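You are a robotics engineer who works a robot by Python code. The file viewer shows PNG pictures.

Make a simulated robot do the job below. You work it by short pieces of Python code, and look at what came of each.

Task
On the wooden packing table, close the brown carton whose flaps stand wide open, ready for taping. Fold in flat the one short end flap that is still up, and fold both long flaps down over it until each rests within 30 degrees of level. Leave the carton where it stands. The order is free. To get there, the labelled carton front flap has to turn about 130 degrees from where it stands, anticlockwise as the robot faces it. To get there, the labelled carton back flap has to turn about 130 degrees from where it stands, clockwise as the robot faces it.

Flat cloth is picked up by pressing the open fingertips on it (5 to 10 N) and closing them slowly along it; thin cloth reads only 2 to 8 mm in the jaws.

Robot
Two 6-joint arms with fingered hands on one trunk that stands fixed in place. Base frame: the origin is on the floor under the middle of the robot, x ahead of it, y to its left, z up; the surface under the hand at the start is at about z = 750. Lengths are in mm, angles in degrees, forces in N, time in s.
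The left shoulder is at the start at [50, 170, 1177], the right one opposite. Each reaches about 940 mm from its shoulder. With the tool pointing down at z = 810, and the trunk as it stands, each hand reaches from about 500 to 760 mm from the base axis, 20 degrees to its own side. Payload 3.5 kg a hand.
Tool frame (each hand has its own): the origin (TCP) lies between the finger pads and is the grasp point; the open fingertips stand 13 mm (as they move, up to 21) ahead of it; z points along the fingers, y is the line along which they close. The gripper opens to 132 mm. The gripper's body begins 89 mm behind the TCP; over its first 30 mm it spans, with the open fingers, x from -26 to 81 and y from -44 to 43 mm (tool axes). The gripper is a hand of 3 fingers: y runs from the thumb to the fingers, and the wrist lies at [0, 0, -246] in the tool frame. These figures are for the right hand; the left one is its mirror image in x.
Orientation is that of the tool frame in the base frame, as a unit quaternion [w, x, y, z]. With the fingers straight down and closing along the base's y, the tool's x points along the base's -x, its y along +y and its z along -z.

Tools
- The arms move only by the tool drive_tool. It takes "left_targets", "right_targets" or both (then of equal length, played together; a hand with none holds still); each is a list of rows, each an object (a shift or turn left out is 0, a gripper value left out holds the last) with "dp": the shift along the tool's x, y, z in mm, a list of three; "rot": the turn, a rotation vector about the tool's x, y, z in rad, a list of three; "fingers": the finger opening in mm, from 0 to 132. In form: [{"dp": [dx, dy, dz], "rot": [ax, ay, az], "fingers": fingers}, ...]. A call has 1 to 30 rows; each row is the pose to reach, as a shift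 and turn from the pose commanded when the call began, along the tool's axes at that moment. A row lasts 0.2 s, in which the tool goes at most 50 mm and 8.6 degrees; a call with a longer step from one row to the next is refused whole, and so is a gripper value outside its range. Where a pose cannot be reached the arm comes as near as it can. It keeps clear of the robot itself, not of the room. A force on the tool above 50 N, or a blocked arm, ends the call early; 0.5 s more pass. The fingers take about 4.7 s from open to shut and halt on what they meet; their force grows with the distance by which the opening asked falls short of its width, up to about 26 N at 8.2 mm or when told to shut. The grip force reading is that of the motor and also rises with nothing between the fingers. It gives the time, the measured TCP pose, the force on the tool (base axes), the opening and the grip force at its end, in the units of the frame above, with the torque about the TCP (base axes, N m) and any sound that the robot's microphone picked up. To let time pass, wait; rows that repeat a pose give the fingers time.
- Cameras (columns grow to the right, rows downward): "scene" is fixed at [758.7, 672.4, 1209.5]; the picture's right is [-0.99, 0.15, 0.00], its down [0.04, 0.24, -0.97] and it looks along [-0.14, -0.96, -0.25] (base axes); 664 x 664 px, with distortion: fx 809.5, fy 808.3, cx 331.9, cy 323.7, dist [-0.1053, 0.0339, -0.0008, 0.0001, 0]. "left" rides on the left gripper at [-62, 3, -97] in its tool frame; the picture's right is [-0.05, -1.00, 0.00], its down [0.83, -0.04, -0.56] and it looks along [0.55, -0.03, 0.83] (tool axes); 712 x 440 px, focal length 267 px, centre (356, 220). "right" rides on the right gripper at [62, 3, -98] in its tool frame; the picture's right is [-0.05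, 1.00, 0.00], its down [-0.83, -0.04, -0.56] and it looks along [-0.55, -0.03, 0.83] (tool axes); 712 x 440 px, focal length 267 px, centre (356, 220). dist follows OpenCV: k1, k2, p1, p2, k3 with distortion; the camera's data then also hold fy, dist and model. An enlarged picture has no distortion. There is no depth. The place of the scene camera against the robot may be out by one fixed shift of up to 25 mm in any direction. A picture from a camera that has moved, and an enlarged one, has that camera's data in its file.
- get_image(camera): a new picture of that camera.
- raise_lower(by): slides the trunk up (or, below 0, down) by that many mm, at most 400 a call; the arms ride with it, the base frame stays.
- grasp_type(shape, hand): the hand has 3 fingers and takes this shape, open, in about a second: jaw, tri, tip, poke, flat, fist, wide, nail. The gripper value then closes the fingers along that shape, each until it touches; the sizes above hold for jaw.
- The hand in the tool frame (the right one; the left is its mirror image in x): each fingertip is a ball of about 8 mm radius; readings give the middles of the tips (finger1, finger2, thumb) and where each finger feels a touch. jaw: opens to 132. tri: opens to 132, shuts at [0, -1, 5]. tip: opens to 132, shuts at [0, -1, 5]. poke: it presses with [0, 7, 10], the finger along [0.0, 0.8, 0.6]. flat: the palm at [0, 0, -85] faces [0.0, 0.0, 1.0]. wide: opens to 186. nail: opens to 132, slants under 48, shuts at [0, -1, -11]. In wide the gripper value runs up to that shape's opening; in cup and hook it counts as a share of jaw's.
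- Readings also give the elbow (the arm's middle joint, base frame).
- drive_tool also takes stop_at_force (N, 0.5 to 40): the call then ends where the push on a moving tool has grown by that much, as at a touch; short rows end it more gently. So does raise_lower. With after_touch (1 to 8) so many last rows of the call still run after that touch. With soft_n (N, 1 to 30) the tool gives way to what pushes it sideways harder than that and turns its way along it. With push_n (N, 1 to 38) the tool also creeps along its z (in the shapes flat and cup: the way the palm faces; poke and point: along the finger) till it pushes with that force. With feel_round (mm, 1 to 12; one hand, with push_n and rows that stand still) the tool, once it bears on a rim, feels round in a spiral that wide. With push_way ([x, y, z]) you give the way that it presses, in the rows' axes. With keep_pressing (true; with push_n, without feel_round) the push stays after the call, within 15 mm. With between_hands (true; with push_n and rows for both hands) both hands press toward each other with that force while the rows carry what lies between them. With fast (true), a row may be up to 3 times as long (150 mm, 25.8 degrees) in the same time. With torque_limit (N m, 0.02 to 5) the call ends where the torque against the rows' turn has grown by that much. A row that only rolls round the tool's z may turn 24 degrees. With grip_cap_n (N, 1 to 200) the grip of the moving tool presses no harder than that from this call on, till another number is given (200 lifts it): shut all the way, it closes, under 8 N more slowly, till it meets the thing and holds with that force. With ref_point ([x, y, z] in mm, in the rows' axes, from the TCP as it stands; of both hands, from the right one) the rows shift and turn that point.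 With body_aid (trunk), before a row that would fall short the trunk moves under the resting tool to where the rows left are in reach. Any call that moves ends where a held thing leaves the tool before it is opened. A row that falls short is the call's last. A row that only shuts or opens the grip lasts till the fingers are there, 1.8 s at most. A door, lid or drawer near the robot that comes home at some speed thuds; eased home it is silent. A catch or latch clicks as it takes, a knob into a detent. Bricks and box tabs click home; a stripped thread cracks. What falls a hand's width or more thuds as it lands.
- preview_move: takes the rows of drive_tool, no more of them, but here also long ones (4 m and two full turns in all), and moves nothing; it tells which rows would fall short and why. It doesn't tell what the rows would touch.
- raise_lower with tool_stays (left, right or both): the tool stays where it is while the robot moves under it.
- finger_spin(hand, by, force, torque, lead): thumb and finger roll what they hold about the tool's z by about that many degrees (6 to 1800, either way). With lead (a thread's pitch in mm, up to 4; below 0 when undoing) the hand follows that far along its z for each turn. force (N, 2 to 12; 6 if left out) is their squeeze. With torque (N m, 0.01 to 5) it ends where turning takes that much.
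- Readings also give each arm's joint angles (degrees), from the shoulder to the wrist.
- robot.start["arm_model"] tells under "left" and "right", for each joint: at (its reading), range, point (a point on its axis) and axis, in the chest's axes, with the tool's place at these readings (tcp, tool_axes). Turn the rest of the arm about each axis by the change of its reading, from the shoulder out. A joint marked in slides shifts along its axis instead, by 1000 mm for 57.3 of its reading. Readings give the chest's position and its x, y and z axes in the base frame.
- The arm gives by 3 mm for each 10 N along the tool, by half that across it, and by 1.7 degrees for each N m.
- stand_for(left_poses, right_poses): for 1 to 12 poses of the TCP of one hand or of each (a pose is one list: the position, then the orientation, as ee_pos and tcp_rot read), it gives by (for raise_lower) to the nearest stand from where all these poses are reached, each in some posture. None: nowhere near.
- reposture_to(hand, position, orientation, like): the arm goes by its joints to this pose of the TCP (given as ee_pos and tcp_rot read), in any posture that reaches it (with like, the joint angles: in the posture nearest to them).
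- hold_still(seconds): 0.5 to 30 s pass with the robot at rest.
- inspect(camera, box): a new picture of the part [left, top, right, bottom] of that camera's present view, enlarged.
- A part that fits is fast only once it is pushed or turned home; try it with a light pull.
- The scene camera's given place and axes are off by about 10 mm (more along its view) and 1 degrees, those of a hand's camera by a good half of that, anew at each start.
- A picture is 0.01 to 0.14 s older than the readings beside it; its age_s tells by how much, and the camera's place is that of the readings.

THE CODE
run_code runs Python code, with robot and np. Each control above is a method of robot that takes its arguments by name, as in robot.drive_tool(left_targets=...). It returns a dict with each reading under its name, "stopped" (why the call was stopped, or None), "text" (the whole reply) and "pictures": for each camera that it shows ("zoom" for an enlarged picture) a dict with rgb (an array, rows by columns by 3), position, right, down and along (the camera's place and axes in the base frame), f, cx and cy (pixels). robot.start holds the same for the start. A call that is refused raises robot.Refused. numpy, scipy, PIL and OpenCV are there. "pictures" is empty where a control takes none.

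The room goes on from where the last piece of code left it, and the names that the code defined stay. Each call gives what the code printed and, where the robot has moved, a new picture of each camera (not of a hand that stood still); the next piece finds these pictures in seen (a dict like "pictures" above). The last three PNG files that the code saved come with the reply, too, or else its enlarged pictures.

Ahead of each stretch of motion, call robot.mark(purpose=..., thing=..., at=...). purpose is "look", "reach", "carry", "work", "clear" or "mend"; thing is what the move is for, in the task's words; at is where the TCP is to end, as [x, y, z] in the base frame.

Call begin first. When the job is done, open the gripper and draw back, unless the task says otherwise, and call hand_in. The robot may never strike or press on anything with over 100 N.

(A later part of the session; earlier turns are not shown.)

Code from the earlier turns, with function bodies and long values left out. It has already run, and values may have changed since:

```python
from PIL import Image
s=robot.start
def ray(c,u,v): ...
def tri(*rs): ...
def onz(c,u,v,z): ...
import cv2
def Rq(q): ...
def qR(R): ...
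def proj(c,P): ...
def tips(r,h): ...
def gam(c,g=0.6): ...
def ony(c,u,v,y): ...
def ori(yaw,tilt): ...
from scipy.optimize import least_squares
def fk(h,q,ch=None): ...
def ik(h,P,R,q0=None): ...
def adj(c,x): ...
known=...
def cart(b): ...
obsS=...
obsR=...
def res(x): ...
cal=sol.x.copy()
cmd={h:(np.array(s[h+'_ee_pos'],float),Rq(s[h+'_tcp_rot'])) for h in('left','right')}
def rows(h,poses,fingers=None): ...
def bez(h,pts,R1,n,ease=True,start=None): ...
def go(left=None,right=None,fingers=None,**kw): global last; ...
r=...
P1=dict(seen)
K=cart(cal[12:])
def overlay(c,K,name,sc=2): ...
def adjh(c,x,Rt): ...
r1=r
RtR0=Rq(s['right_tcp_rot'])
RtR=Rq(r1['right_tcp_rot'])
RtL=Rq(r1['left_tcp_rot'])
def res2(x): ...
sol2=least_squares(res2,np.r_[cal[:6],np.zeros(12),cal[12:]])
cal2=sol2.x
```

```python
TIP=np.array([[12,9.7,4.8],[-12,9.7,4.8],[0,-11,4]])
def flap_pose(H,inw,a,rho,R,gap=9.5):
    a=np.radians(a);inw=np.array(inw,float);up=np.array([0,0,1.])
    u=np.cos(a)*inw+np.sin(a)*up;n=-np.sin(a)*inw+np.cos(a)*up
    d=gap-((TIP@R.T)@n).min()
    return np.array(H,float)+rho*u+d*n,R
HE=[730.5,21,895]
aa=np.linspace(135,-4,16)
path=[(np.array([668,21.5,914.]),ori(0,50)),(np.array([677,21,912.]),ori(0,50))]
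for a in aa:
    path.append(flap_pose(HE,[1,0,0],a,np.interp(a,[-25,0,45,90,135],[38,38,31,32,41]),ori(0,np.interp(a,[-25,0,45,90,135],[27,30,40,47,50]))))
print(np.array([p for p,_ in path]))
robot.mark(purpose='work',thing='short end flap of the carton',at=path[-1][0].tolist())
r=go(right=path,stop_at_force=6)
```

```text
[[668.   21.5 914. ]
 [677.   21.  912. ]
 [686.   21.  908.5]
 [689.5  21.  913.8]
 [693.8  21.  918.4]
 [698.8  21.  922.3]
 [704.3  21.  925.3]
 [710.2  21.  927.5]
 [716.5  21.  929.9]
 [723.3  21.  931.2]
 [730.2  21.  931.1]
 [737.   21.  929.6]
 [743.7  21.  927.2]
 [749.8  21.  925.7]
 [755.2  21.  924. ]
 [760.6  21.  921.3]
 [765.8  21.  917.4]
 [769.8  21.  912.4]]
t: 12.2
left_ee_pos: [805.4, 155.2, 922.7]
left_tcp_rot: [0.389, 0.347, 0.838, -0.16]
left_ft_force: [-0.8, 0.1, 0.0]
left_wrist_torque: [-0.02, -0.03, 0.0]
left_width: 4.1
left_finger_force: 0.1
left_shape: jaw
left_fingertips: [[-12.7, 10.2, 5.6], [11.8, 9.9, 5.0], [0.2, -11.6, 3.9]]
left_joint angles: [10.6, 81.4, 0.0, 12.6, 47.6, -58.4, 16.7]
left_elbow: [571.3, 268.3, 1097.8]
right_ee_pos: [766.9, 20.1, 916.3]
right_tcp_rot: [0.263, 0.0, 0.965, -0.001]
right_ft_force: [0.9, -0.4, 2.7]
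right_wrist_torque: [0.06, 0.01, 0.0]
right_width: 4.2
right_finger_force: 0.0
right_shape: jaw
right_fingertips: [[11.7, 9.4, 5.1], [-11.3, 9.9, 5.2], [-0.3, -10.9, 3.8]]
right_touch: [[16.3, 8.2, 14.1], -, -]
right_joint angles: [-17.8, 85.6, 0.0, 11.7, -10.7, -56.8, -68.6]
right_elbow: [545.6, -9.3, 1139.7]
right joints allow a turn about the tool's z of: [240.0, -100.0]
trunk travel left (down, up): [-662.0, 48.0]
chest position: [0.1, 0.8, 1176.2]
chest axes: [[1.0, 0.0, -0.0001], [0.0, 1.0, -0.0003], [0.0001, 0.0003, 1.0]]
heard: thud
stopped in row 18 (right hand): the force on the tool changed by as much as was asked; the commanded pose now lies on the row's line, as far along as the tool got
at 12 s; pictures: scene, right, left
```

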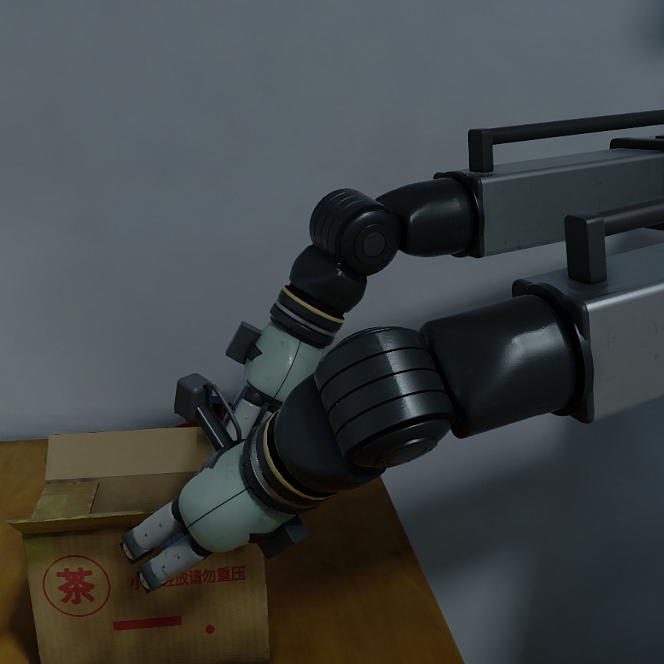

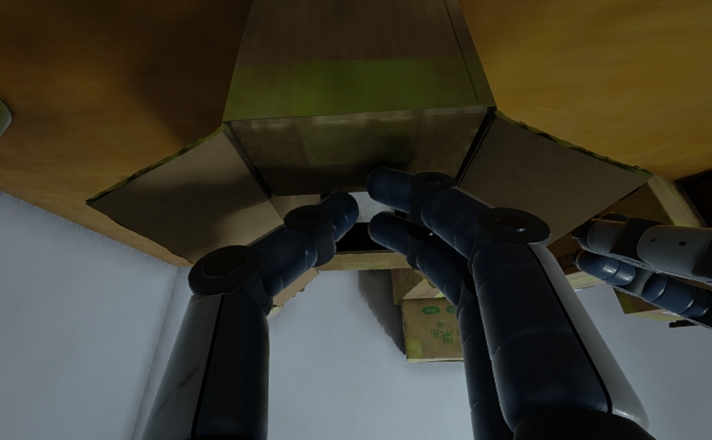

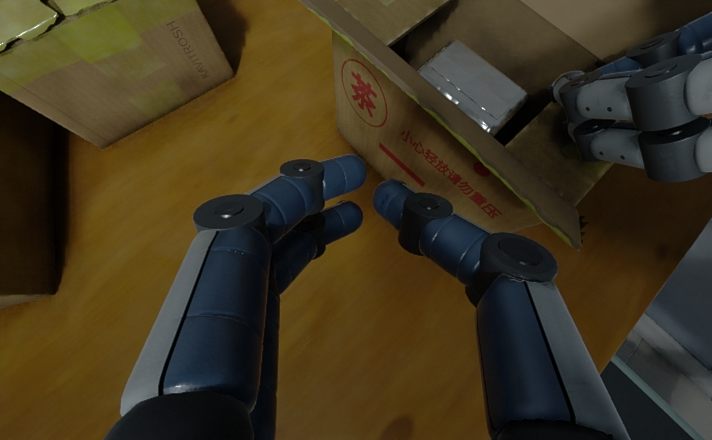

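```python
robot.mark(purpose='clear',thing='short end flap of the carton',at=[776,-15,966])
r=go(right=bez('right',[[765,20,955],[776,-15,966]],ori(14,36),7))
```

```text
t: 14.1
left_ee_pos: [805.6, 155.2, 922.6]
left_tcp_rot: [0.389, 0.347, 0.838, -0.16]
left_ft_force: [0.2, -0.2, 0.0]
left_wrist_torque: [-0.01, -0.01, -0.01]
left_width: 4.1
left_finger_force: 0.0
left_shape: jaw
left_fingertips: [[-12.7, 10.2, 5.6], [11.8, 9.9, 5.0], [0.2, -11.6, 3.9]]
left_joint angles: [10.7, 81.4, 0.0, 12.6, 47.6, -58.4, 16.7]
left_elbow: [575.8, 267.2, 1099.4]
right_ee_pos: [776.4, -14.6, 965.7]
right_tcp_rot: [0.307, -0.115, 0.944, 0.039]
right_ft_force: [0.5, 0.4, 1.6]
right_wrist_torque: [-0.03, -0.03, 0.03]
right_width: 4.1
right_finger_force: 0.0
right_shape: jaw
right_fingertips: [[12.1, 8.9, 4.7], [-11.3, 9.9, 5.2], [-0.3, -10.9, 3.8]]
right_joint angles: [-11.6, 88.9, 0.0, 10.2, 1.9, -52.8, -92.9]
right_elbow: [537.8, -69.4, 1167.9]
right joints allow a turn about the tool's z of: [260.0, -80.0]
trunk travel left (down, up): [-662.0, 48.0]
chest position: [0.4, 0.7, 1176.2]
chest axes: [[1.0, 0.0, -0.0004], [0.0, 1.0, -0.0002], [0.0004, 0.0002, 1.0]]
at 14 s; pictures: scene, right
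```

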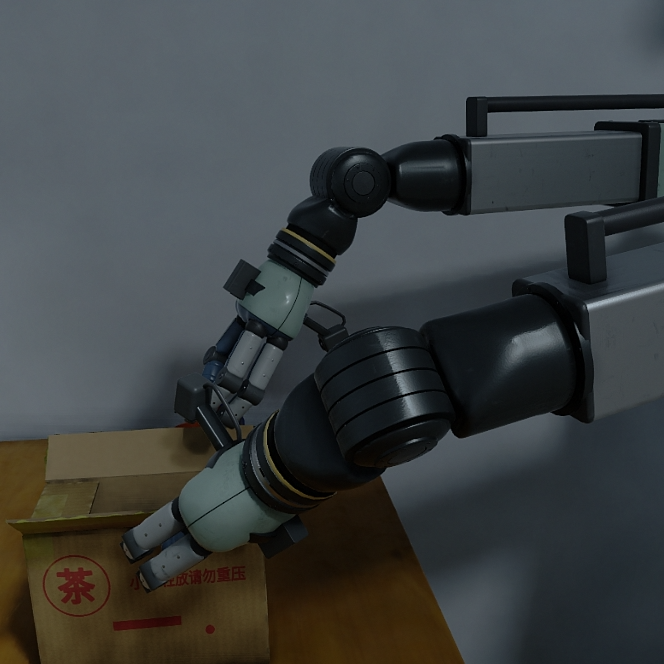

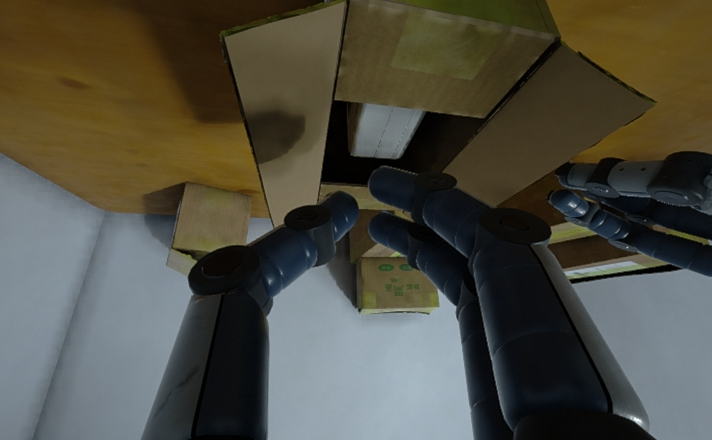

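```python
c=adjh(P1['right'],cal2[6:12],RtR)
def toolpt(uv,x):
    p,d=ray(c,uv[0]/2,uv[1]/2);p=RtR.T@(p-np.array(r1['right_ee_pos']));d=RtR.T@d;return p+d*(x-p[0])/d[0]
J=[toolpt((863,358),21.5),toolpt((1025,445),22.5),toolpt((617,430),9.5),toolpt((447,525),10.5)];print(J)
S=[]
for x,ch in[(12,[(9.7,4.8),J[0][1:],J[1][1:],(35,-85)]),(-12,[(9.7,4.8),J[0][1:],J[1][1:],(35,-85)]),(0,[(-11,4),J[2][1:],J[3][1:],(-35,-85)])]:
    for i in range(3):
        for t in np.linspace(0,1,6):
            yz=np.array(ch[i])*(1-t)+np.array(ch[i+1])*t;S.append([x,*yz,8+i+t*0.8])
S=np.array(S)
def sph(p,R):return p+S[:,:3]@R.T
def flapang(H,inw,p,R):
    Q=sph(p,R)-H;Q=np.c_[Q@np.array(inw),Q[:,2]]
    for a in np.arange(-10,142,0.5):
        u=np.array([np.cos(np.radians(a)),np.sin(np.radians(a))]);t=np.clip(Q@u,0,48)
        d=np.linalg.norm(Q-t[:,None]*u,axis=1)-S[:,3]-1.5
        if d.min()<0:return float(a),round(float(t[d.argmin()])),int(d.argmin())
    return 142,round(float(d.min())),-1
HR=np.array([805,-26.5,898.5]);HL=np.array([812,69.5,898.5])
aa=list(np.linspace(140,14,15))+[8,4,2,0.5]
pr=[];pl=[]
for a in aa:
    t=np.interp(a,[0,90],[42,50])
    pr.append(flap_pose(HR,[0,1,0],a,np.interp(a,[0,45,90,140],[24,27,31,38]),ori(45,t)))
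    pl.append(flap_pose(HL,[0,-1,0],a,np.interp(a,[0,45,90,140],[33,32,31,38]),ori(-45,t)))
    D=np.linalg.norm(sph(*pr[-1])[:,None]-sph(*pl[-1])[None],axis=2)-S[:,3][:,None]-S[:,3][None]
    print(round(a),pr[-1][0],flapang(HR,[0,1,0],*pr[-1]),pl[-1][0],flapang(HL,[0,-1,0],*pl[-1]),round(D.min()))
ap=bez('right',[[792,-85,985],[803,-140,940],[805,-105,918]],ori(45,50),12)
print([flapang(HR,[0,1,0],*p) for p in ap])
print(robot.preview_move(right_targets=rows('right',ap[1::2]+pr),left_targets=rows('left',[cmd['left']]*6+pl))['text'])
```

```text
[array([ 21.5,  24.3, -13.7]), array([ 22.5,  37.7, -43.9]), array([  9.5, -21.4, -15. ]), array([ 10.5, -42.9, -41.2])]
140 [805.  -70.9 904.7] (120.0, 48, 28) [812.  108.2 911.5] (115.0, 48, 48) 138
131 [805.  -69.3 910. ] (116.0, 48, 27) [812.  105.2 916.2] (110.0, 48, 48) 134
122 [805.  -66.8 915.1] (111.5, 48, 26) [812.  102.4 919.8] (106.5, 48, 48) 128
113 [805.  -63.4 920. ] (105.5, 44, 24) [812.   99.1 923.1] (103.0, 48, 46) 122
104 [805.  -59.2 924.3] (99.0, 46, 24) [812.   95.5 926. ] (99.0, 48, 45) 114
95 [805.  -54.1 927.9] (92.5, 48, 24) [812.   91.4 928.4] (94.5, 48, 45) 105
86 [805.  -48.3 930.7] (86.0, 48, 24) [812.   86.9 930.9] (86.0, 29, 36) 94
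77 [805.  -42.  932.7] (77.0, 39, 18) [812.   81.7 933.4] (77.0, 31, 36) 83
68 [805.  -35.4 933.4] (68.5, 40, 18) [812.   75.9 935.1] (68.5, 33, 36) 70
59 [805.  -28.7 932.8] (59.0, 41, 18) [812.   69.8 935.6] (59.0, 34, 36) 57
50 [805.  -24.1 932.3] (50.5, 21, 0) [812.   63.4 935. ] (50.0, 36, 36) 46
41 [805.  -19.9 931.7] (41.5, 22, 0) [812.   57.1 933.2] (41.0, 38, 36) 35
32 [805.  -15.6 930.4] (32.0, 23, 0) [812.   51.2 930.1] (32.5, 39, 36) 25
23 [805.  -11.4 928.3] (23.5, 24, 0) [812.   45.9 926.1] (23.0, 18, 0) 15
14 [805.   -7.5 925.5] (14.0, 25, 0) [812.   42.2 924.1] (14.0, 19, 0) 7
8 [805.   -5.2 923.2] (8.0, 26, 0) [812.   39.7 922.4] (8.5, 21, 0) 2
4 [805.   -3.8 921.4] (4.0, 26, 0) [812.   38.1 921.1] (4.0, 21, 0) -1
2 [805.   -3.1 920.5] (2.0, 27, 0) [812.   37.3 920.4] (2.5, 22, 0) -2
0 [805.   -2.7 919.8] (0.5, 27, 0) [812.   36.7 919.8] (1.0, 22, 0) -4
[(142, 40, -1), (142, 35, -1), (142, 30, -1), (142, 21, -1), (142, 19, -1), (142, 25, -1), (142, 31, -1), (142, 30, -1), (142, 27, -1), (142, 23, -1), (142, 18, -1), (142, 16, -1)]
every row is in reach
left fingertips at the last pose, as now bent (base frame): [[827.0, 34.0, 926.0], [815.0, 47.0, 910.0], [806.0, 26.0, 918.0]]
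right fingertips at the last pose, as now bent (base frame): [[794.0, 1.0, 908.0], [806.0, 13.0, 924.0], [814.0, -8.0, 916.0]]
at 14 s; pictures: scene
```

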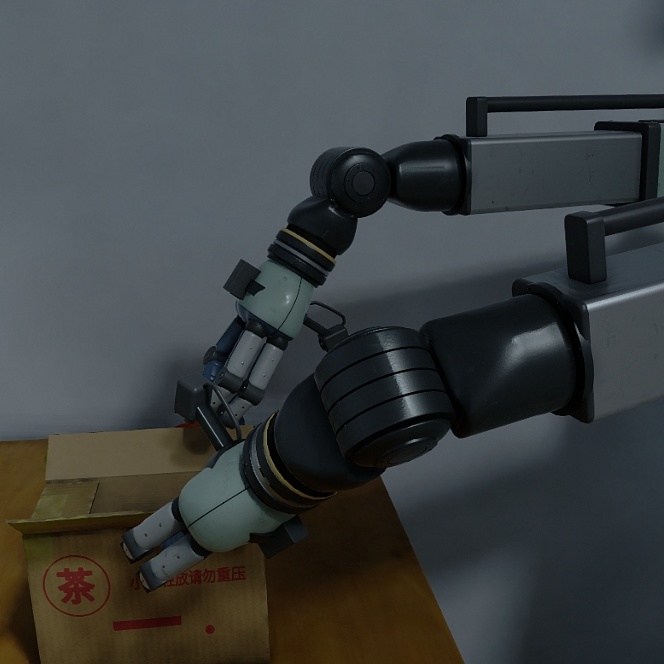

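```python
HR=np.array([785,-26.7,898.5]);HL=np.array([832,69.7,898.5])
aa=list(np.linspace(112,14,12))+[8,4,1.5,0]
pr=[(np.array([785,y,z]),ori(45,50)) for y,z in[(-100,912),(-93,912),(-85,912.5),(-77,914),(-69.5,916.5)]]
pl=[(np.array([x,y,z]),ori(-45,50)) for x,y,z in[(832,136,914),(832,129,914),(832,121,914.5),(832,113,916),(832,105.5,919)]]
for a in aa:
    t=np.interp(a,[0,90],[44,50])
    pr.append(flap_pose(HR,[0,1,0],a,np.interp(a,[0,45,90,140],[25,27,31,38]),ori(45,t)))
    pl.append(flap_pose(HL,[0,-1,0],a,np.interp(a,[0,45,90,140],[39,35,32,38]),ori(-45,t)))
for a,b in zip(pr,pl):
    D=np.linalg.norm(sph(*a)[:,None]-sph(*b)[None],axis=2)-S[:,3][:,None]-S[:,3][None]
    cam=b[0]+b[1]@np.array([-66,3,-105]);loc=a[1].T@(cam-a[0])
    print(a[0],flapang(HR,[0,1,0],*a),b[0],flapang(HL,[0,-1,0],*b),round(D.min()),loc)
apR=bez('right',[[782,-85,985],[785,-145,935],[785,-106,912]],ori(45,50),12)
apL=bez('left',[[826,155,916],[832,142,914]],ori(-45,50),12)
print([flapang(HR,[0,1,0],*p) for p in apR],[flapang(HL,[0,-1,0],*p) for p in apL])
print(robot.preview_move(right_targets=rows('right',apR[1::2]+pr),left_targets=rows('left',apL[1::2]+pl))['text'])
print(ik('left',*apL[-1]),ik('left',*pl[-1]),ik('right',*apR[-1]),ik('right',*pr[-1]))
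```

```text
[ 785 -100  912] (142, 10, -1) [832 136 914] (142, 11, -1) 194 [-222.5  171.7   78.4]
[785 -93 912] (142, 3, -1) [832 129 914] (142, 4, -1) 180 [-216.2  161.8   70.8]
[785.  -85.  912.5] (133.5, 48, 24) [832.  121.  914.5] (133.0, 48, 45) 165 [-208.9  150.4   62.2]
[785 -77 914] (123.5, 48, 25) [832 113 916] (120.5, 48, 48) 149 [-201.6  139.1   53.5]
[785.  -69.5 916.5] (114.0, 48, 25) [832.  105.5 919. ] (110.5, 48, 48) 134 [-195.2  128.5   45.1]
[785.  -63.2 920.5] (105.0, 44, 24) [832.   99.1 924. ] (103.0, 48, 46) 121 [-190.2  119.6   37.6]
[785.  -58.9 924.7] (98.5, 46, 24) [832.   95.4 927. ] (99.0, 48, 45) 113 [-185.6  113.9   34. ]
[785.  -53.8 928.2] (92.0, 48, 24) [832.   91.2 929.5] (94.0, 48, 44) 104 [-180.6  107.3   29.6]
[785.  -48.  930.9] (85.5, 48, 24) [832.   86.6 932.3] (85.5, 31, 36) 93 [-176.2   99.3   22.8]
[785.  -41.7 932.8] (76.5, 39, 18) [832.   81.1 935.1] (76.5, 33, 36) 82 [-172.    89.8   13.8]
[785.  -35.1 933.4] (67.5, 40, 18) [832.  75. 937.] (67.5, 35, 36) 69 [-167.4   79.5    4.2]
[785.  -28.5 932.7] (59.0, 41, 18) [832.   68.4 937.7] (59.0, 37, 36) 56 [-162.5   69.    -5.6]
[785.  -24.2 932.4] (50.0, 21, 0) [832.   61.5 937.1] (50.0, 39, 36) 45 [-157.1   59.8  -13.1]
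[785.  -20.  931.8] (41.0, 22, 0) [832.   54.6 935.2] (41.0, 41, 36) 34 [-150.9   50.7  -19.8]
[785.  -15.6 930.7] (32.0, 23, 0) [832.   47.9 932. ] (32.0, 43, 36) 23 [-144.    41.6  -25.9]
[785.  -11.2 928.7] (23.0, 24, 0) [832.   42.1 928. ] (23.0, 23, 0) 13 [-137.4   33.1  -31.3]
[785.   -7.1 925.9] (14.0, 26, 0) [832.   37.5 925.6] (14.0, 25, 0) 7 [-133.2   25.8  -37.5]
[785.   -4.6 923.5] (8.0, 27, 0) [832.   34.5 923.4] (8.5, 26, 0) 3 [-130.4   21.   -41.5]
[785.   -3.1 921.7] (4.0, 27, 0) [832.   32.6 921.7] (4.0, 27, 0) 1 [-128.6   18.   -43.9]
[785.   -2.2 920.5] (2.0, 28, 0) [832.   31.4 920.5] (2.0, 28, 0) 0 [-127.5   16.2  -45.4]
[785.   -1.7 919.8] (0.5, 28, 0) [832.   30.7 919.8] (0.5, 28, 0) 0 [-126.9   15.1  -46.2]
[(142, 40, -1), (142, 35, -1), (142, 30, -1), (142, 20, -1), (142, 18, -1), (142, 25, -1), (142, 30, -1), (142, 31, -1), (142, 28, -1), (142, 23, -1), (142, 18, -1), (142, 16, -1)] [(142, 30, -1), (142, 30, -1), (142, 30, -1), (142, 29, -1), (142, 28, -1), (142, 27, -1), (142, 25, -1), (142, 23, -1), (142, 20, -1), (142, 18, -1), (142, 17, -1), (142, 17, -1)]
every row is in reach
left fingertips at the last pose, as now bent (base frame): [[847.0, 29.0, 926.0], [835.0, 41.0, 909.0], [826.0, 20.0, 918.0]]
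right fingertips at the last pose, as now bent (base frame): [[774.0, 2.0, 907.0], [786.0, 14.0, 924.0], [795.0, -7.0, 916.0]]
[  9.2  81.    0.   14.1  47.8 -57.1  17.4] [ -1.6  83.1   0.   14.1  36.1 -54.   32.6] [   6.6   80.     0.    11.2   47.5  -54.6 -161.4] [  -4.4   82.6    0.    11.5   35.   -52.  -145. ]
at 14 s; pictures: scene
```

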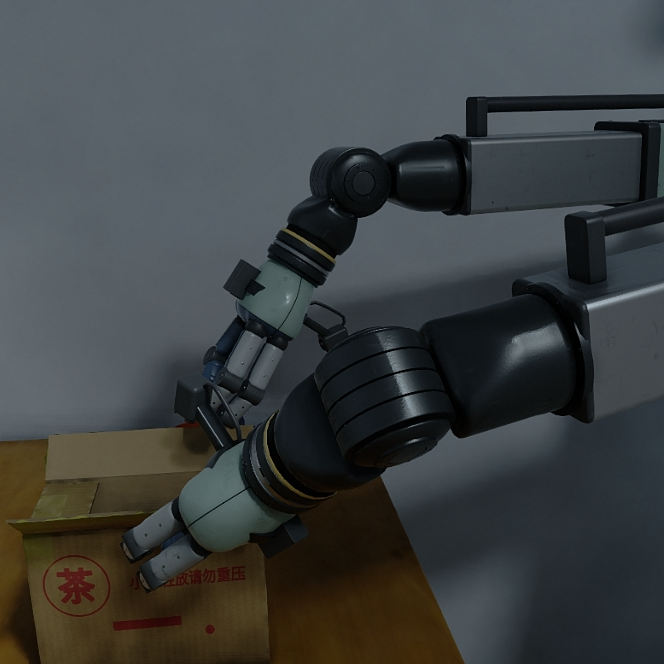

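```python
XR,XL=776,848
HR=np.array([XR,-26.8,898.5]);HL=np.array([XL,69.8,898.5])
pr=[(np.array([XR,y,z]),ori(45,50)) for y,z in[(-100,912),(-93,912),(-85,912.5),(-77,914),(-69.5,916.5)]]
pl=[(np.array([XL,y,z]),ori(-45,50)) for y,z in[(136,914),(129,914),(121,914.5),(113,916),(105.5,919)]]
for a in aa:
    t=np.interp(a,[0,90],[45,50])
    pr.append(flap_pose(HR,[0,1,0],a,np.interp(a,[0,45,90,140],[23,26,31,38]),ori(45,t)))
    pl.append(flap_pose(HL,[0,-1,0],a,np.interp(a,[0,45,90,140],[37,34,32,38]),ori(-45,t)))
for a,b in list(zip(pr,pl))[-6:]:
    D=np.linalg.norm(sph(*a)[:,None]-sph(*b)[None],axis=2)-S[:,3][:,None]-S[:,3][None]
    print(a[0],flapang(HR,[0,1,0],*a),b[0],flapang(HL,[0,-1,0],*b),round(D.min()))
apR=bez('right',[[777,-85,985],[XR,-145,935],[XR,-106,912]],ori(45,50),12)
apL=bez('left',[[836,155,916],[XL,142,914]],ori(-45,50),12)
print([flapang(HR,[0,1,0],*p)[:2] for p in apR],[flapang(HL,[0,-1,0],*p)[:2] for p in apL])
print(robot.preview_move(right_targets=rows('right',apR[1::2]+pr),left_targets=rows('left',apL[1::2]+pl))['text'])
print(ik('left',*apL[-1]),ik('left',*pl[-1]))
```

```text
[776.  -12.7 928.2] (23.0, 23, 0) [848.   43.6 927.5] (23.0, 21, 0) 25
[776.   -8.9 925.5] (14.5, 24, 0) [848.   39.3 925.3] (14.5, 23, 0) 20
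[776.   -6.5 923.3] (8.0, 25, 0) [848.   36.5 923.2] (8.5, 25, 0) 18
[776.   -5.1 921.7] (4.5, 26, 0) [848.   34.6 921.7] (4.5, 26, 0) 16
[776.   -4.3 920.6] (2.0, 26, 0) [848.   33.5 920.6] (1.5, 26, 0) 15
[776.   -3.8 919.9] (0.5, 26, 0) [848.   32.8 919.9] (0.5, 27, 0) 15
[(142, 40), (142, 35), (142, 30), (142, 20), (142, 18), (142, 25), (142, 30), (142, 31), (142, 28), (142, 23), (142, 18), (142, 16)] [(142, 30), (142, 30), (142, 29), (142, 29), (142, 28), (142, 26), (142, 25), (142, 22), (142, 20), (142, 18), (142, 17), (142, 16)]
every row is in reach
left fingertips at the last pose, as now bent (base frame): [[863.0, 31.0, 926.0], [851.0, 43.0, 909.0], [842.0, 22.0, 918.0]]
right fingertips at the last pose, as now bent (base frame): [[765.0, 0.0, 907.0], [777.0, 12.0, 924.0], [786.0, -9.0, 917.0]]
[  9.   81.2   0.   15.   47.6 -57.1  17.8] [ -1.2  83.    0.   14.9  37.4 -53.6  31.5]
at 14 s; pictures: scene
```

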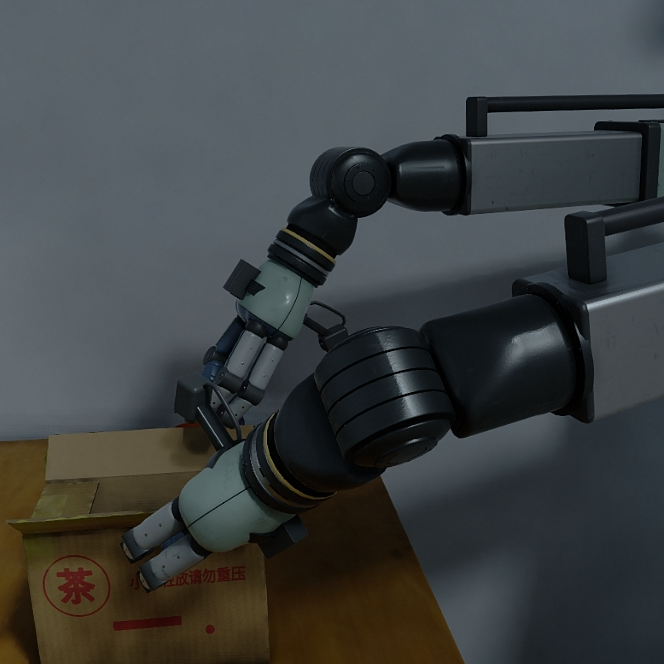

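```python
robot.mark(purpose='reach',thing='long flaps of the carton',at=apR[-1][0].tolist())
r=go(left=apL,right=apR)
err=[np.linalg.norm(np.array(r[h+'_ee_pos'])-cmd[h][0]) for h in('left','right')];print(err)
if not r['stopped'] and max(err)<5:
    robot.mark(purpose='work',thing='long flaps of the carton',at=pr[-1][0].tolist())
    r=go(left=pl,right=pr,stop_at_force=7)
```

```text
t: 16.9
left_ee_pos: [847.2, 140.2, 914.9]
left_tcp_rot: [0.389, 0.348, 0.838, -0.159]
left_ft_force: [0.1, 0.2, -0.2]
left_wrist_torque: [-0.01, 0.0, 0.0]
left_width: 4.1
left_finger_force: 0.0
left_shape: jaw
left_fingertips: [[-12.7, 10.2, 5.6], [11.8, 9.9, 5.0], [0.2, -11.6, 3.9]]
left_joint angles: [8.9, 81.4, 0.0, 14.9, 47.1, -57.1, 18.0]
left_elbow: [616.9, 258.3, 1088.9]
right_ee_pos: [775.9, -105.8, 911.0]
right_tcp_rot: [0.391, -0.344, 0.838, 0.161]
right_ft_force: [-0.6, 0.0, -0.2]
right_wrist_torque: [0.0, 0.01, 0.02]
right_width: 4.1
right_finger_force: 0.0
right_shape: jaw
right_fingertips: [[12.1, 8.9, 4.7], [-11.3, 9.9, 5.2], [-0.3, -10.9, 3.8]]
right_joint angles: [6.6, 79.9, 0.0, 10.6, 47.3, -54.4, -161.2]
right_elbow: [542.1, -225.6, 1091.4]
left joints allow a turn about the tool's z of: [190.0, -150.0]
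right joints allow a turn about the tool's z of: [330.0, -10.0]
trunk travel left (down, up): [-662.0, 48.0]
chest position: [0.4, 0.5, 1176.2]
chest axes: [[1.0, 0.0, -0.0005], [0.0, 1.0, -0.0001], [0.0005, 0.0001, 1.0]]
[np.float64(2.1656407827707547), np.float64(1.0246950765959626)]
t: 22.9
left_ee_pos: [846.6, 32.3, 922.7]
left_tcp_rot: [0.353, 0.355, 0.854, -0.143]
left_ft_force: [0.4, 0.0, 1.0]
left_wrist_torque: [0.02, 0.02, 0.0]
left_width: 3.0
left_finger_force: 0.0
left_shape: jaw
left_fingertips: [[-12.7, 10.2, 5.6], [11.0, 9.5, 6.2], [0.2, -11.6, 3.9]]
left_touch: [-, [16.2, 8.3, 14.9], -]
left_joint angles: [-1.4, 83.3, 0.0, 14.8, 36.7, -53.7, 32.0]
left_elbow: [627.5, 156.4, 1112.4]
right_ee_pos: [776.1, -4.5, 921.5]
right_tcp_rot: [0.357, -0.355, 0.852, 0.145]
right_ft_force: [-0.7, -2.8, 7.2]
right_wrist_torque: [-0.03, 0.05, 0.0]
right_width: 4.1
right_finger_force: 0.0
right_shape: jaw
right_fingertips: [[11.7, 7.8, 4.2], [-11.3, 9.9, 5.2], [-0.3, -10.9, 3.8]]
right_touch: [[16.2, 5.7, 14.1], -, -]
right_joint angles: [-4.1, 82.3, 0.0, 10.8, 36.6, -51.1, -146.7]
right_elbow: [552.6, -133.2, 1111.0]
left joints allow a turn about the tool's z of: [200.0, -140.0]
right joints allow a turn about the tool's z of: [320.0, -20.0]
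trunk travel left (down, up): [-662.0, 48.0]
chest position: [-0.4, 0.3, 1176.3]
chest axes: [[1.0, 0.0, 0.0003], [0.0, 1.0, 0.0001], [-0.0003, -0.0001, 1.0]]
heard: thud, thud
at 23 s; pictures: scene, right, left
```

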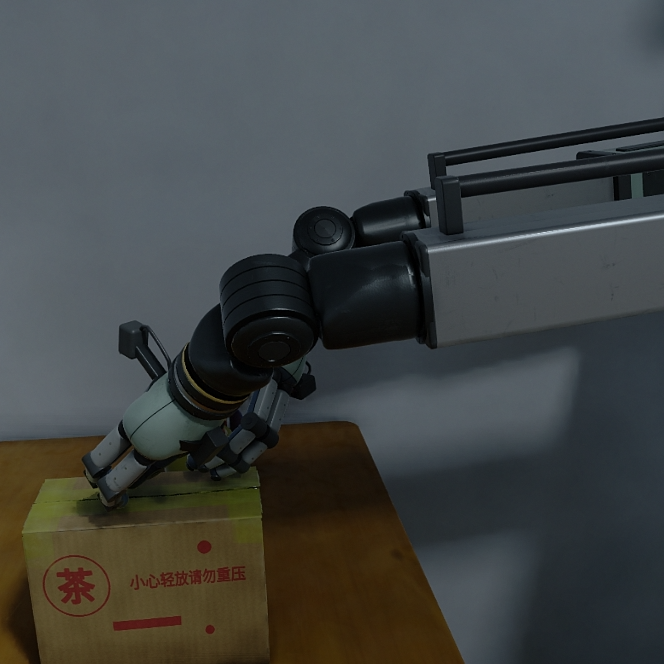

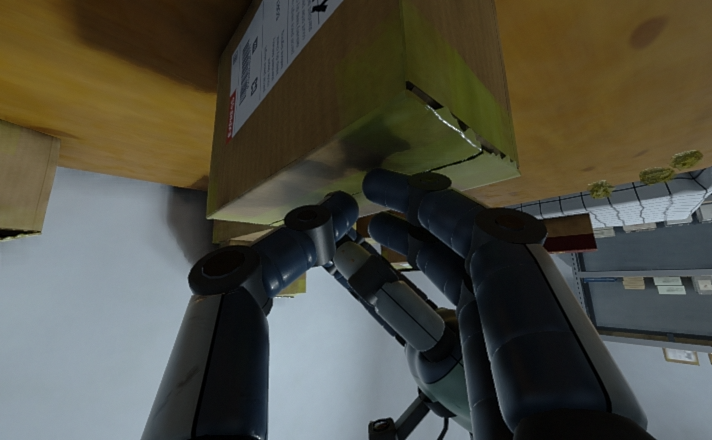

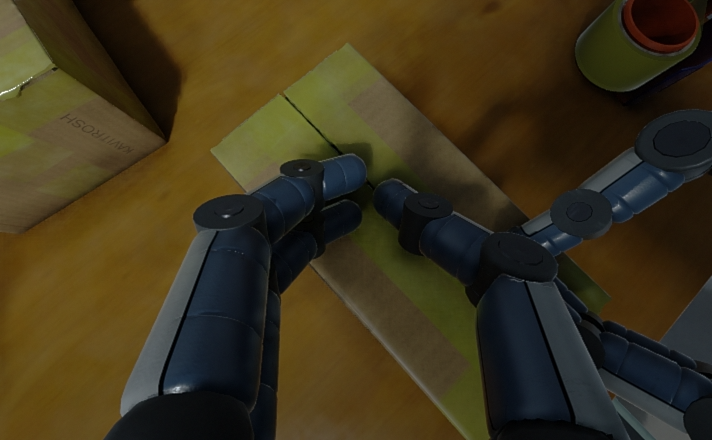

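```python
robot.mark(purpose='clear',thing='closed carton',at=[680,-140,1030])
bl=bez('left',[[842,45,990],[720,190,1030]],ori(-25,40),18);br=bez('right',[[768,-17,990],[680,-140,1030]],ori(25,40),18)
L=rows('left',bl);Rr=rows('right',br)
for x in L[5:]+Rr[5:]:x['fingers']=132
r=robot.drive_tool(left_targets=L,right_targets=Rr);print(r['text'])
cmd['left']=bl[-1];cmd['right']=br[-1]
F1=robot.inspect(camera='scene',box=[0,360,330,664])['pictures']['zoom']
Image.fromarray(gam(F1)).save('g0.png')
```

```text
t: 27.1
left_ee_pos: [719.6, 188.7, 1031.9]
left_tcp_rot: [0.335, 0.205, 0.917, -0.072]
left_ft_force: [0.5, -0.4, -0.1]
left_wrist_torque: [0.04, 0.06, -0.02]
left_width: 132.1
left_finger_force: 0.0
left_shape: jaw
left_fingertips: [[-11.3, 74.4, 5.0], [12.3, 73.5, 4.6], [0.2, -75.2, 4.3]]
left_joint angles: [9.2, 94.8, 0.0, 6.5, 24.0, -62.0, 50.5]
left_elbow: [475.8, 236.8, 1213.1]
right_ee_pos: [678.5, -139.5, 1028.6]
right_tcp_rot: [0.336, -0.204, 0.916, 0.073]
right_ft_force: [-0.4, 0.1, 0.2]
right_wrist_torque: [0.04, 0.0, -0.01]
right_width: 132.3
right_finger_force: 0.0
right_shape: jaw
right_fingertips: [[12.1, 74.4, 5.3], [-11.7, 74.1, 4.6], [-0.4, -74.8, 2.7]]
right_joint angles: [4.3, 94.8, 0.0, 3.9, 21.3, -60.1, -124.3]
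right_elbow: [433.8, -200.0, 1209.0]
left joints allow a turn about the tool's z of: [220.0, -120.0]
right joints allow a turn about the tool's z of: [290.0, -40.0]
trunk travel left (down, up): [-662.0, 48.0]
chest position: [0.1, 0.4, 1176.2]
chest axes: [[1.0, 0.0, -0.0002], [0.0, 1.0, 0.0], [0.0002, 0.0, 1.0]]
at 27 s; pictures: scene, right, left, g0.png
```

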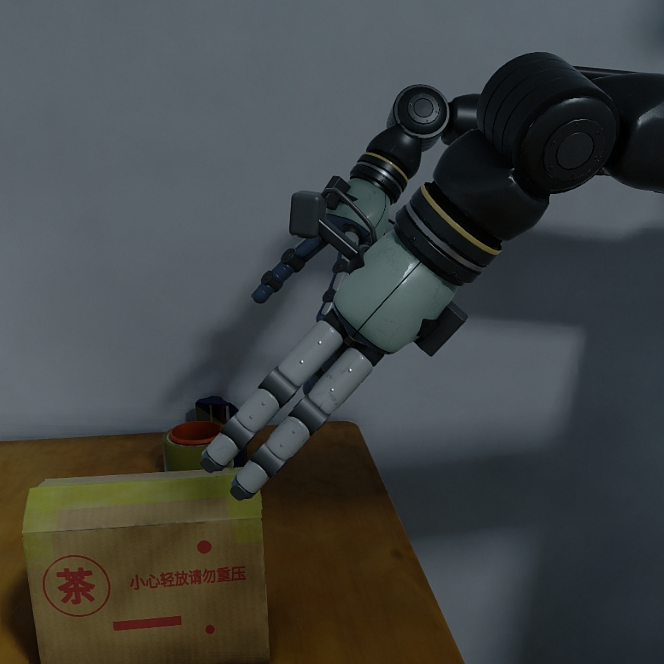

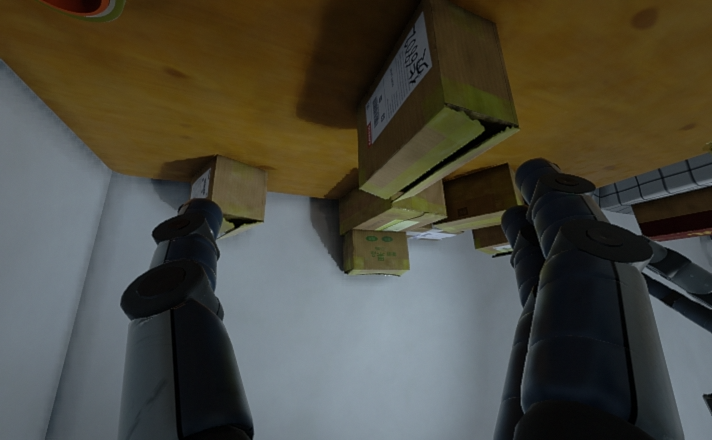

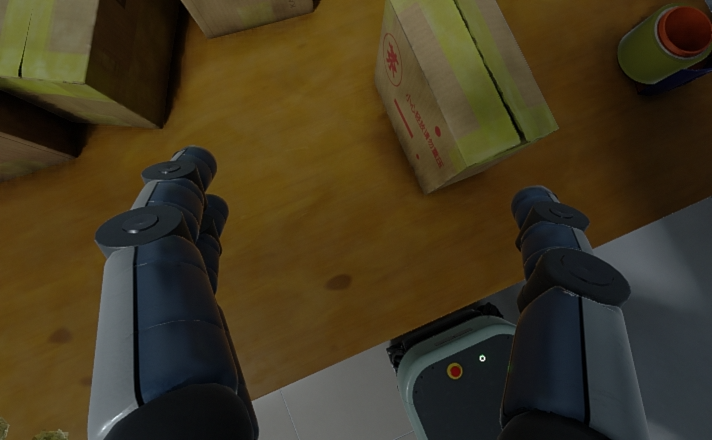

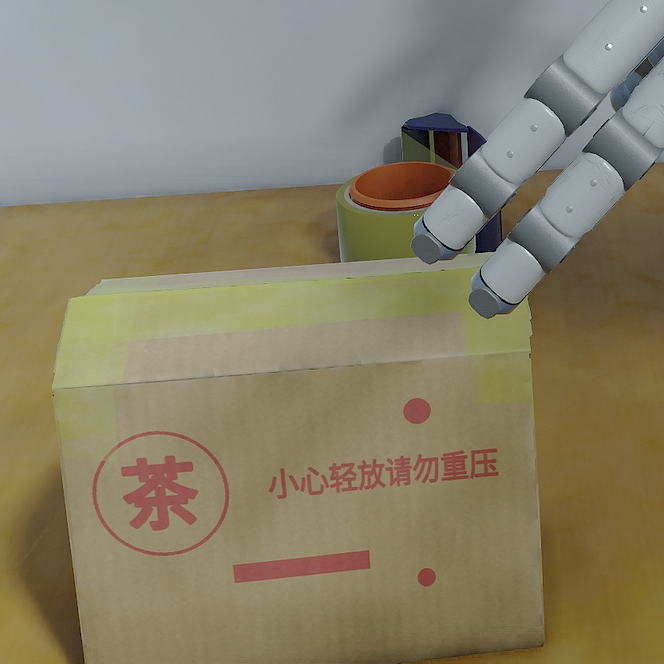

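```python
Fa=robot.inspect(camera='scene',box=[0,450,110,560])['pictures']['zoom']
rr=robot.hold_still(seconds=3)
Fb=robot.inspect(camera='scene',box=[0,450,110,560])['pictures']['zoom']
Fr=robot.inspect(camera='right',box=[420,80,540,154])['pictures']['zoom']
Fl=robot.inspect(camera='left',box=[430,100,575,190])['pictures']['zoom']
Image.fromarray(np.hstack([gam(Fa),gam(Fb)])).save('g0.png');Image.fromarray(gam(Fr,0.45)).save('g1.png');Image.fromarray(gam(Fl,0.5)).save('g2.png')
for a in(0,10,15,20,25,30):
    b=cal2[18:].copy();b[8]=b[9]=a;b[7]=47.5;b[2]+=1.5;K=cart(b)
    print(a,'scene',[proj(adj(Fb,cal2[:6]),K[k])[0] for k in('Ltf','Rtf')],'right',[proj(adjh(Fr,cal2[6:12],Rq(rr['right_tcp_rot'])),K[k])[0] for k in('Ltn','Rtn')])
print(proj(adj(Fb,cal2[:6]),K['Lhf'])[0],[proj(adjh(Fr,cal2[6:12],Rq(rr['right_tcp_rot'])),K[k])[0] for k in('Lhn','Rhn')])
```

```text
0 scene [array([209.2, 320.6]), array([210.1, 318.5])] right [array([384.9, 237.9]), array([382., 237.])]
10 scene [array([202.7, 272.6]), array([205.7, 266.2])] right [array([396.8, 281.9]), array([387.3, 279.2])]
15 scene [array([198.7, 250.5]), array([204.3, 238.8])] right [array([405.1, 304.4]), array([387.4, 299.5])]
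20 scene [array([194.2, 230. ]), array([203.5, 210.9])] right [array([414.9, 327. ]), array([385.9, 319. ])]
25 scene [array([189.2, 211.1]), array([203.2, 182.8])] right [array([426.2, 349.4]), array([382.6, 337.8])]
30 scene [array([183.9, 194. ]), array([203.5, 154.7])] right [array([438.9, 371.5]), array([377.6, 355.5])]
[134.4 499. ] [array([589.8, 290.2]), array([152.6, 168.3])]
at 30 s; pictures: scene, g0.png, g1.png, g2.png
```

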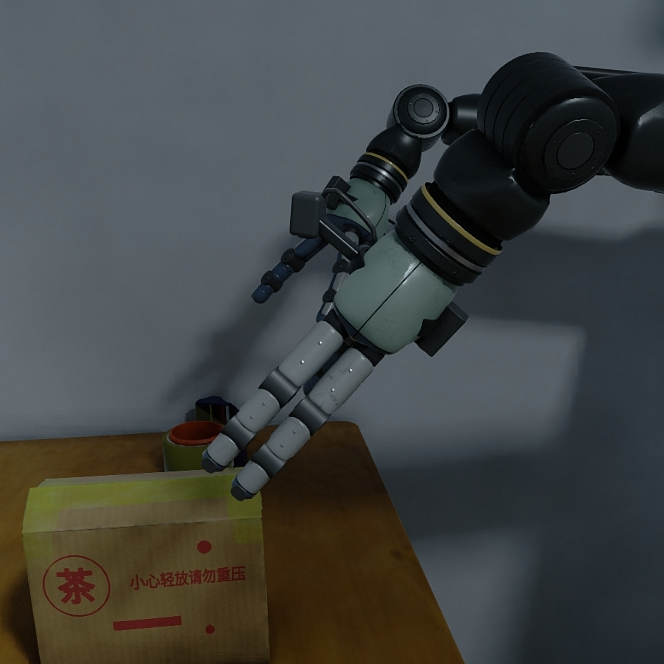

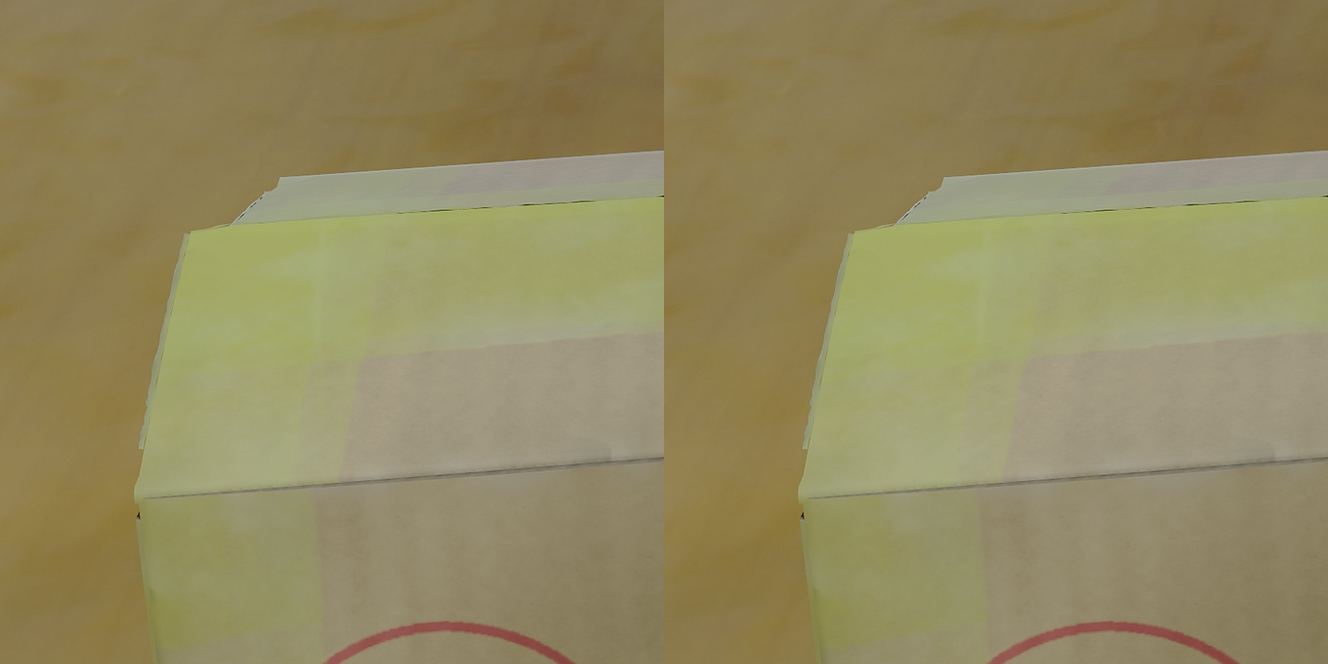

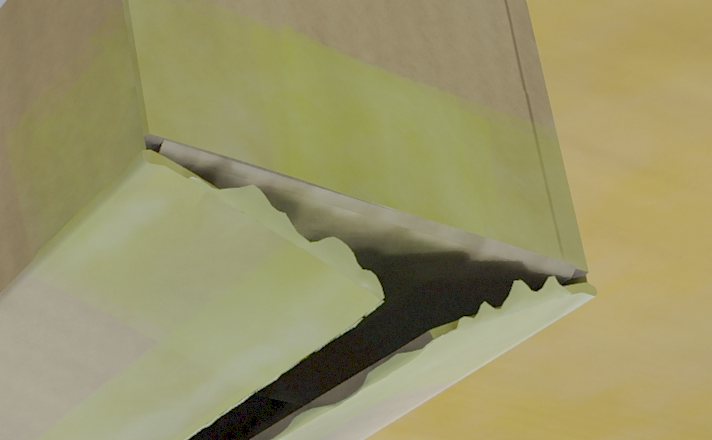

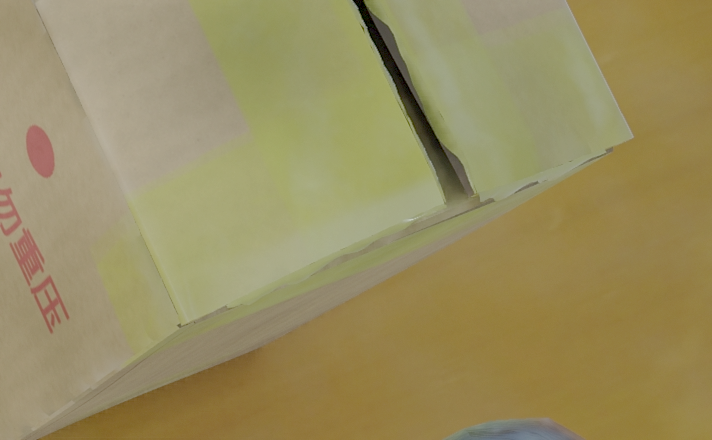

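Request:
hand_in()

```text
Handed in.
```

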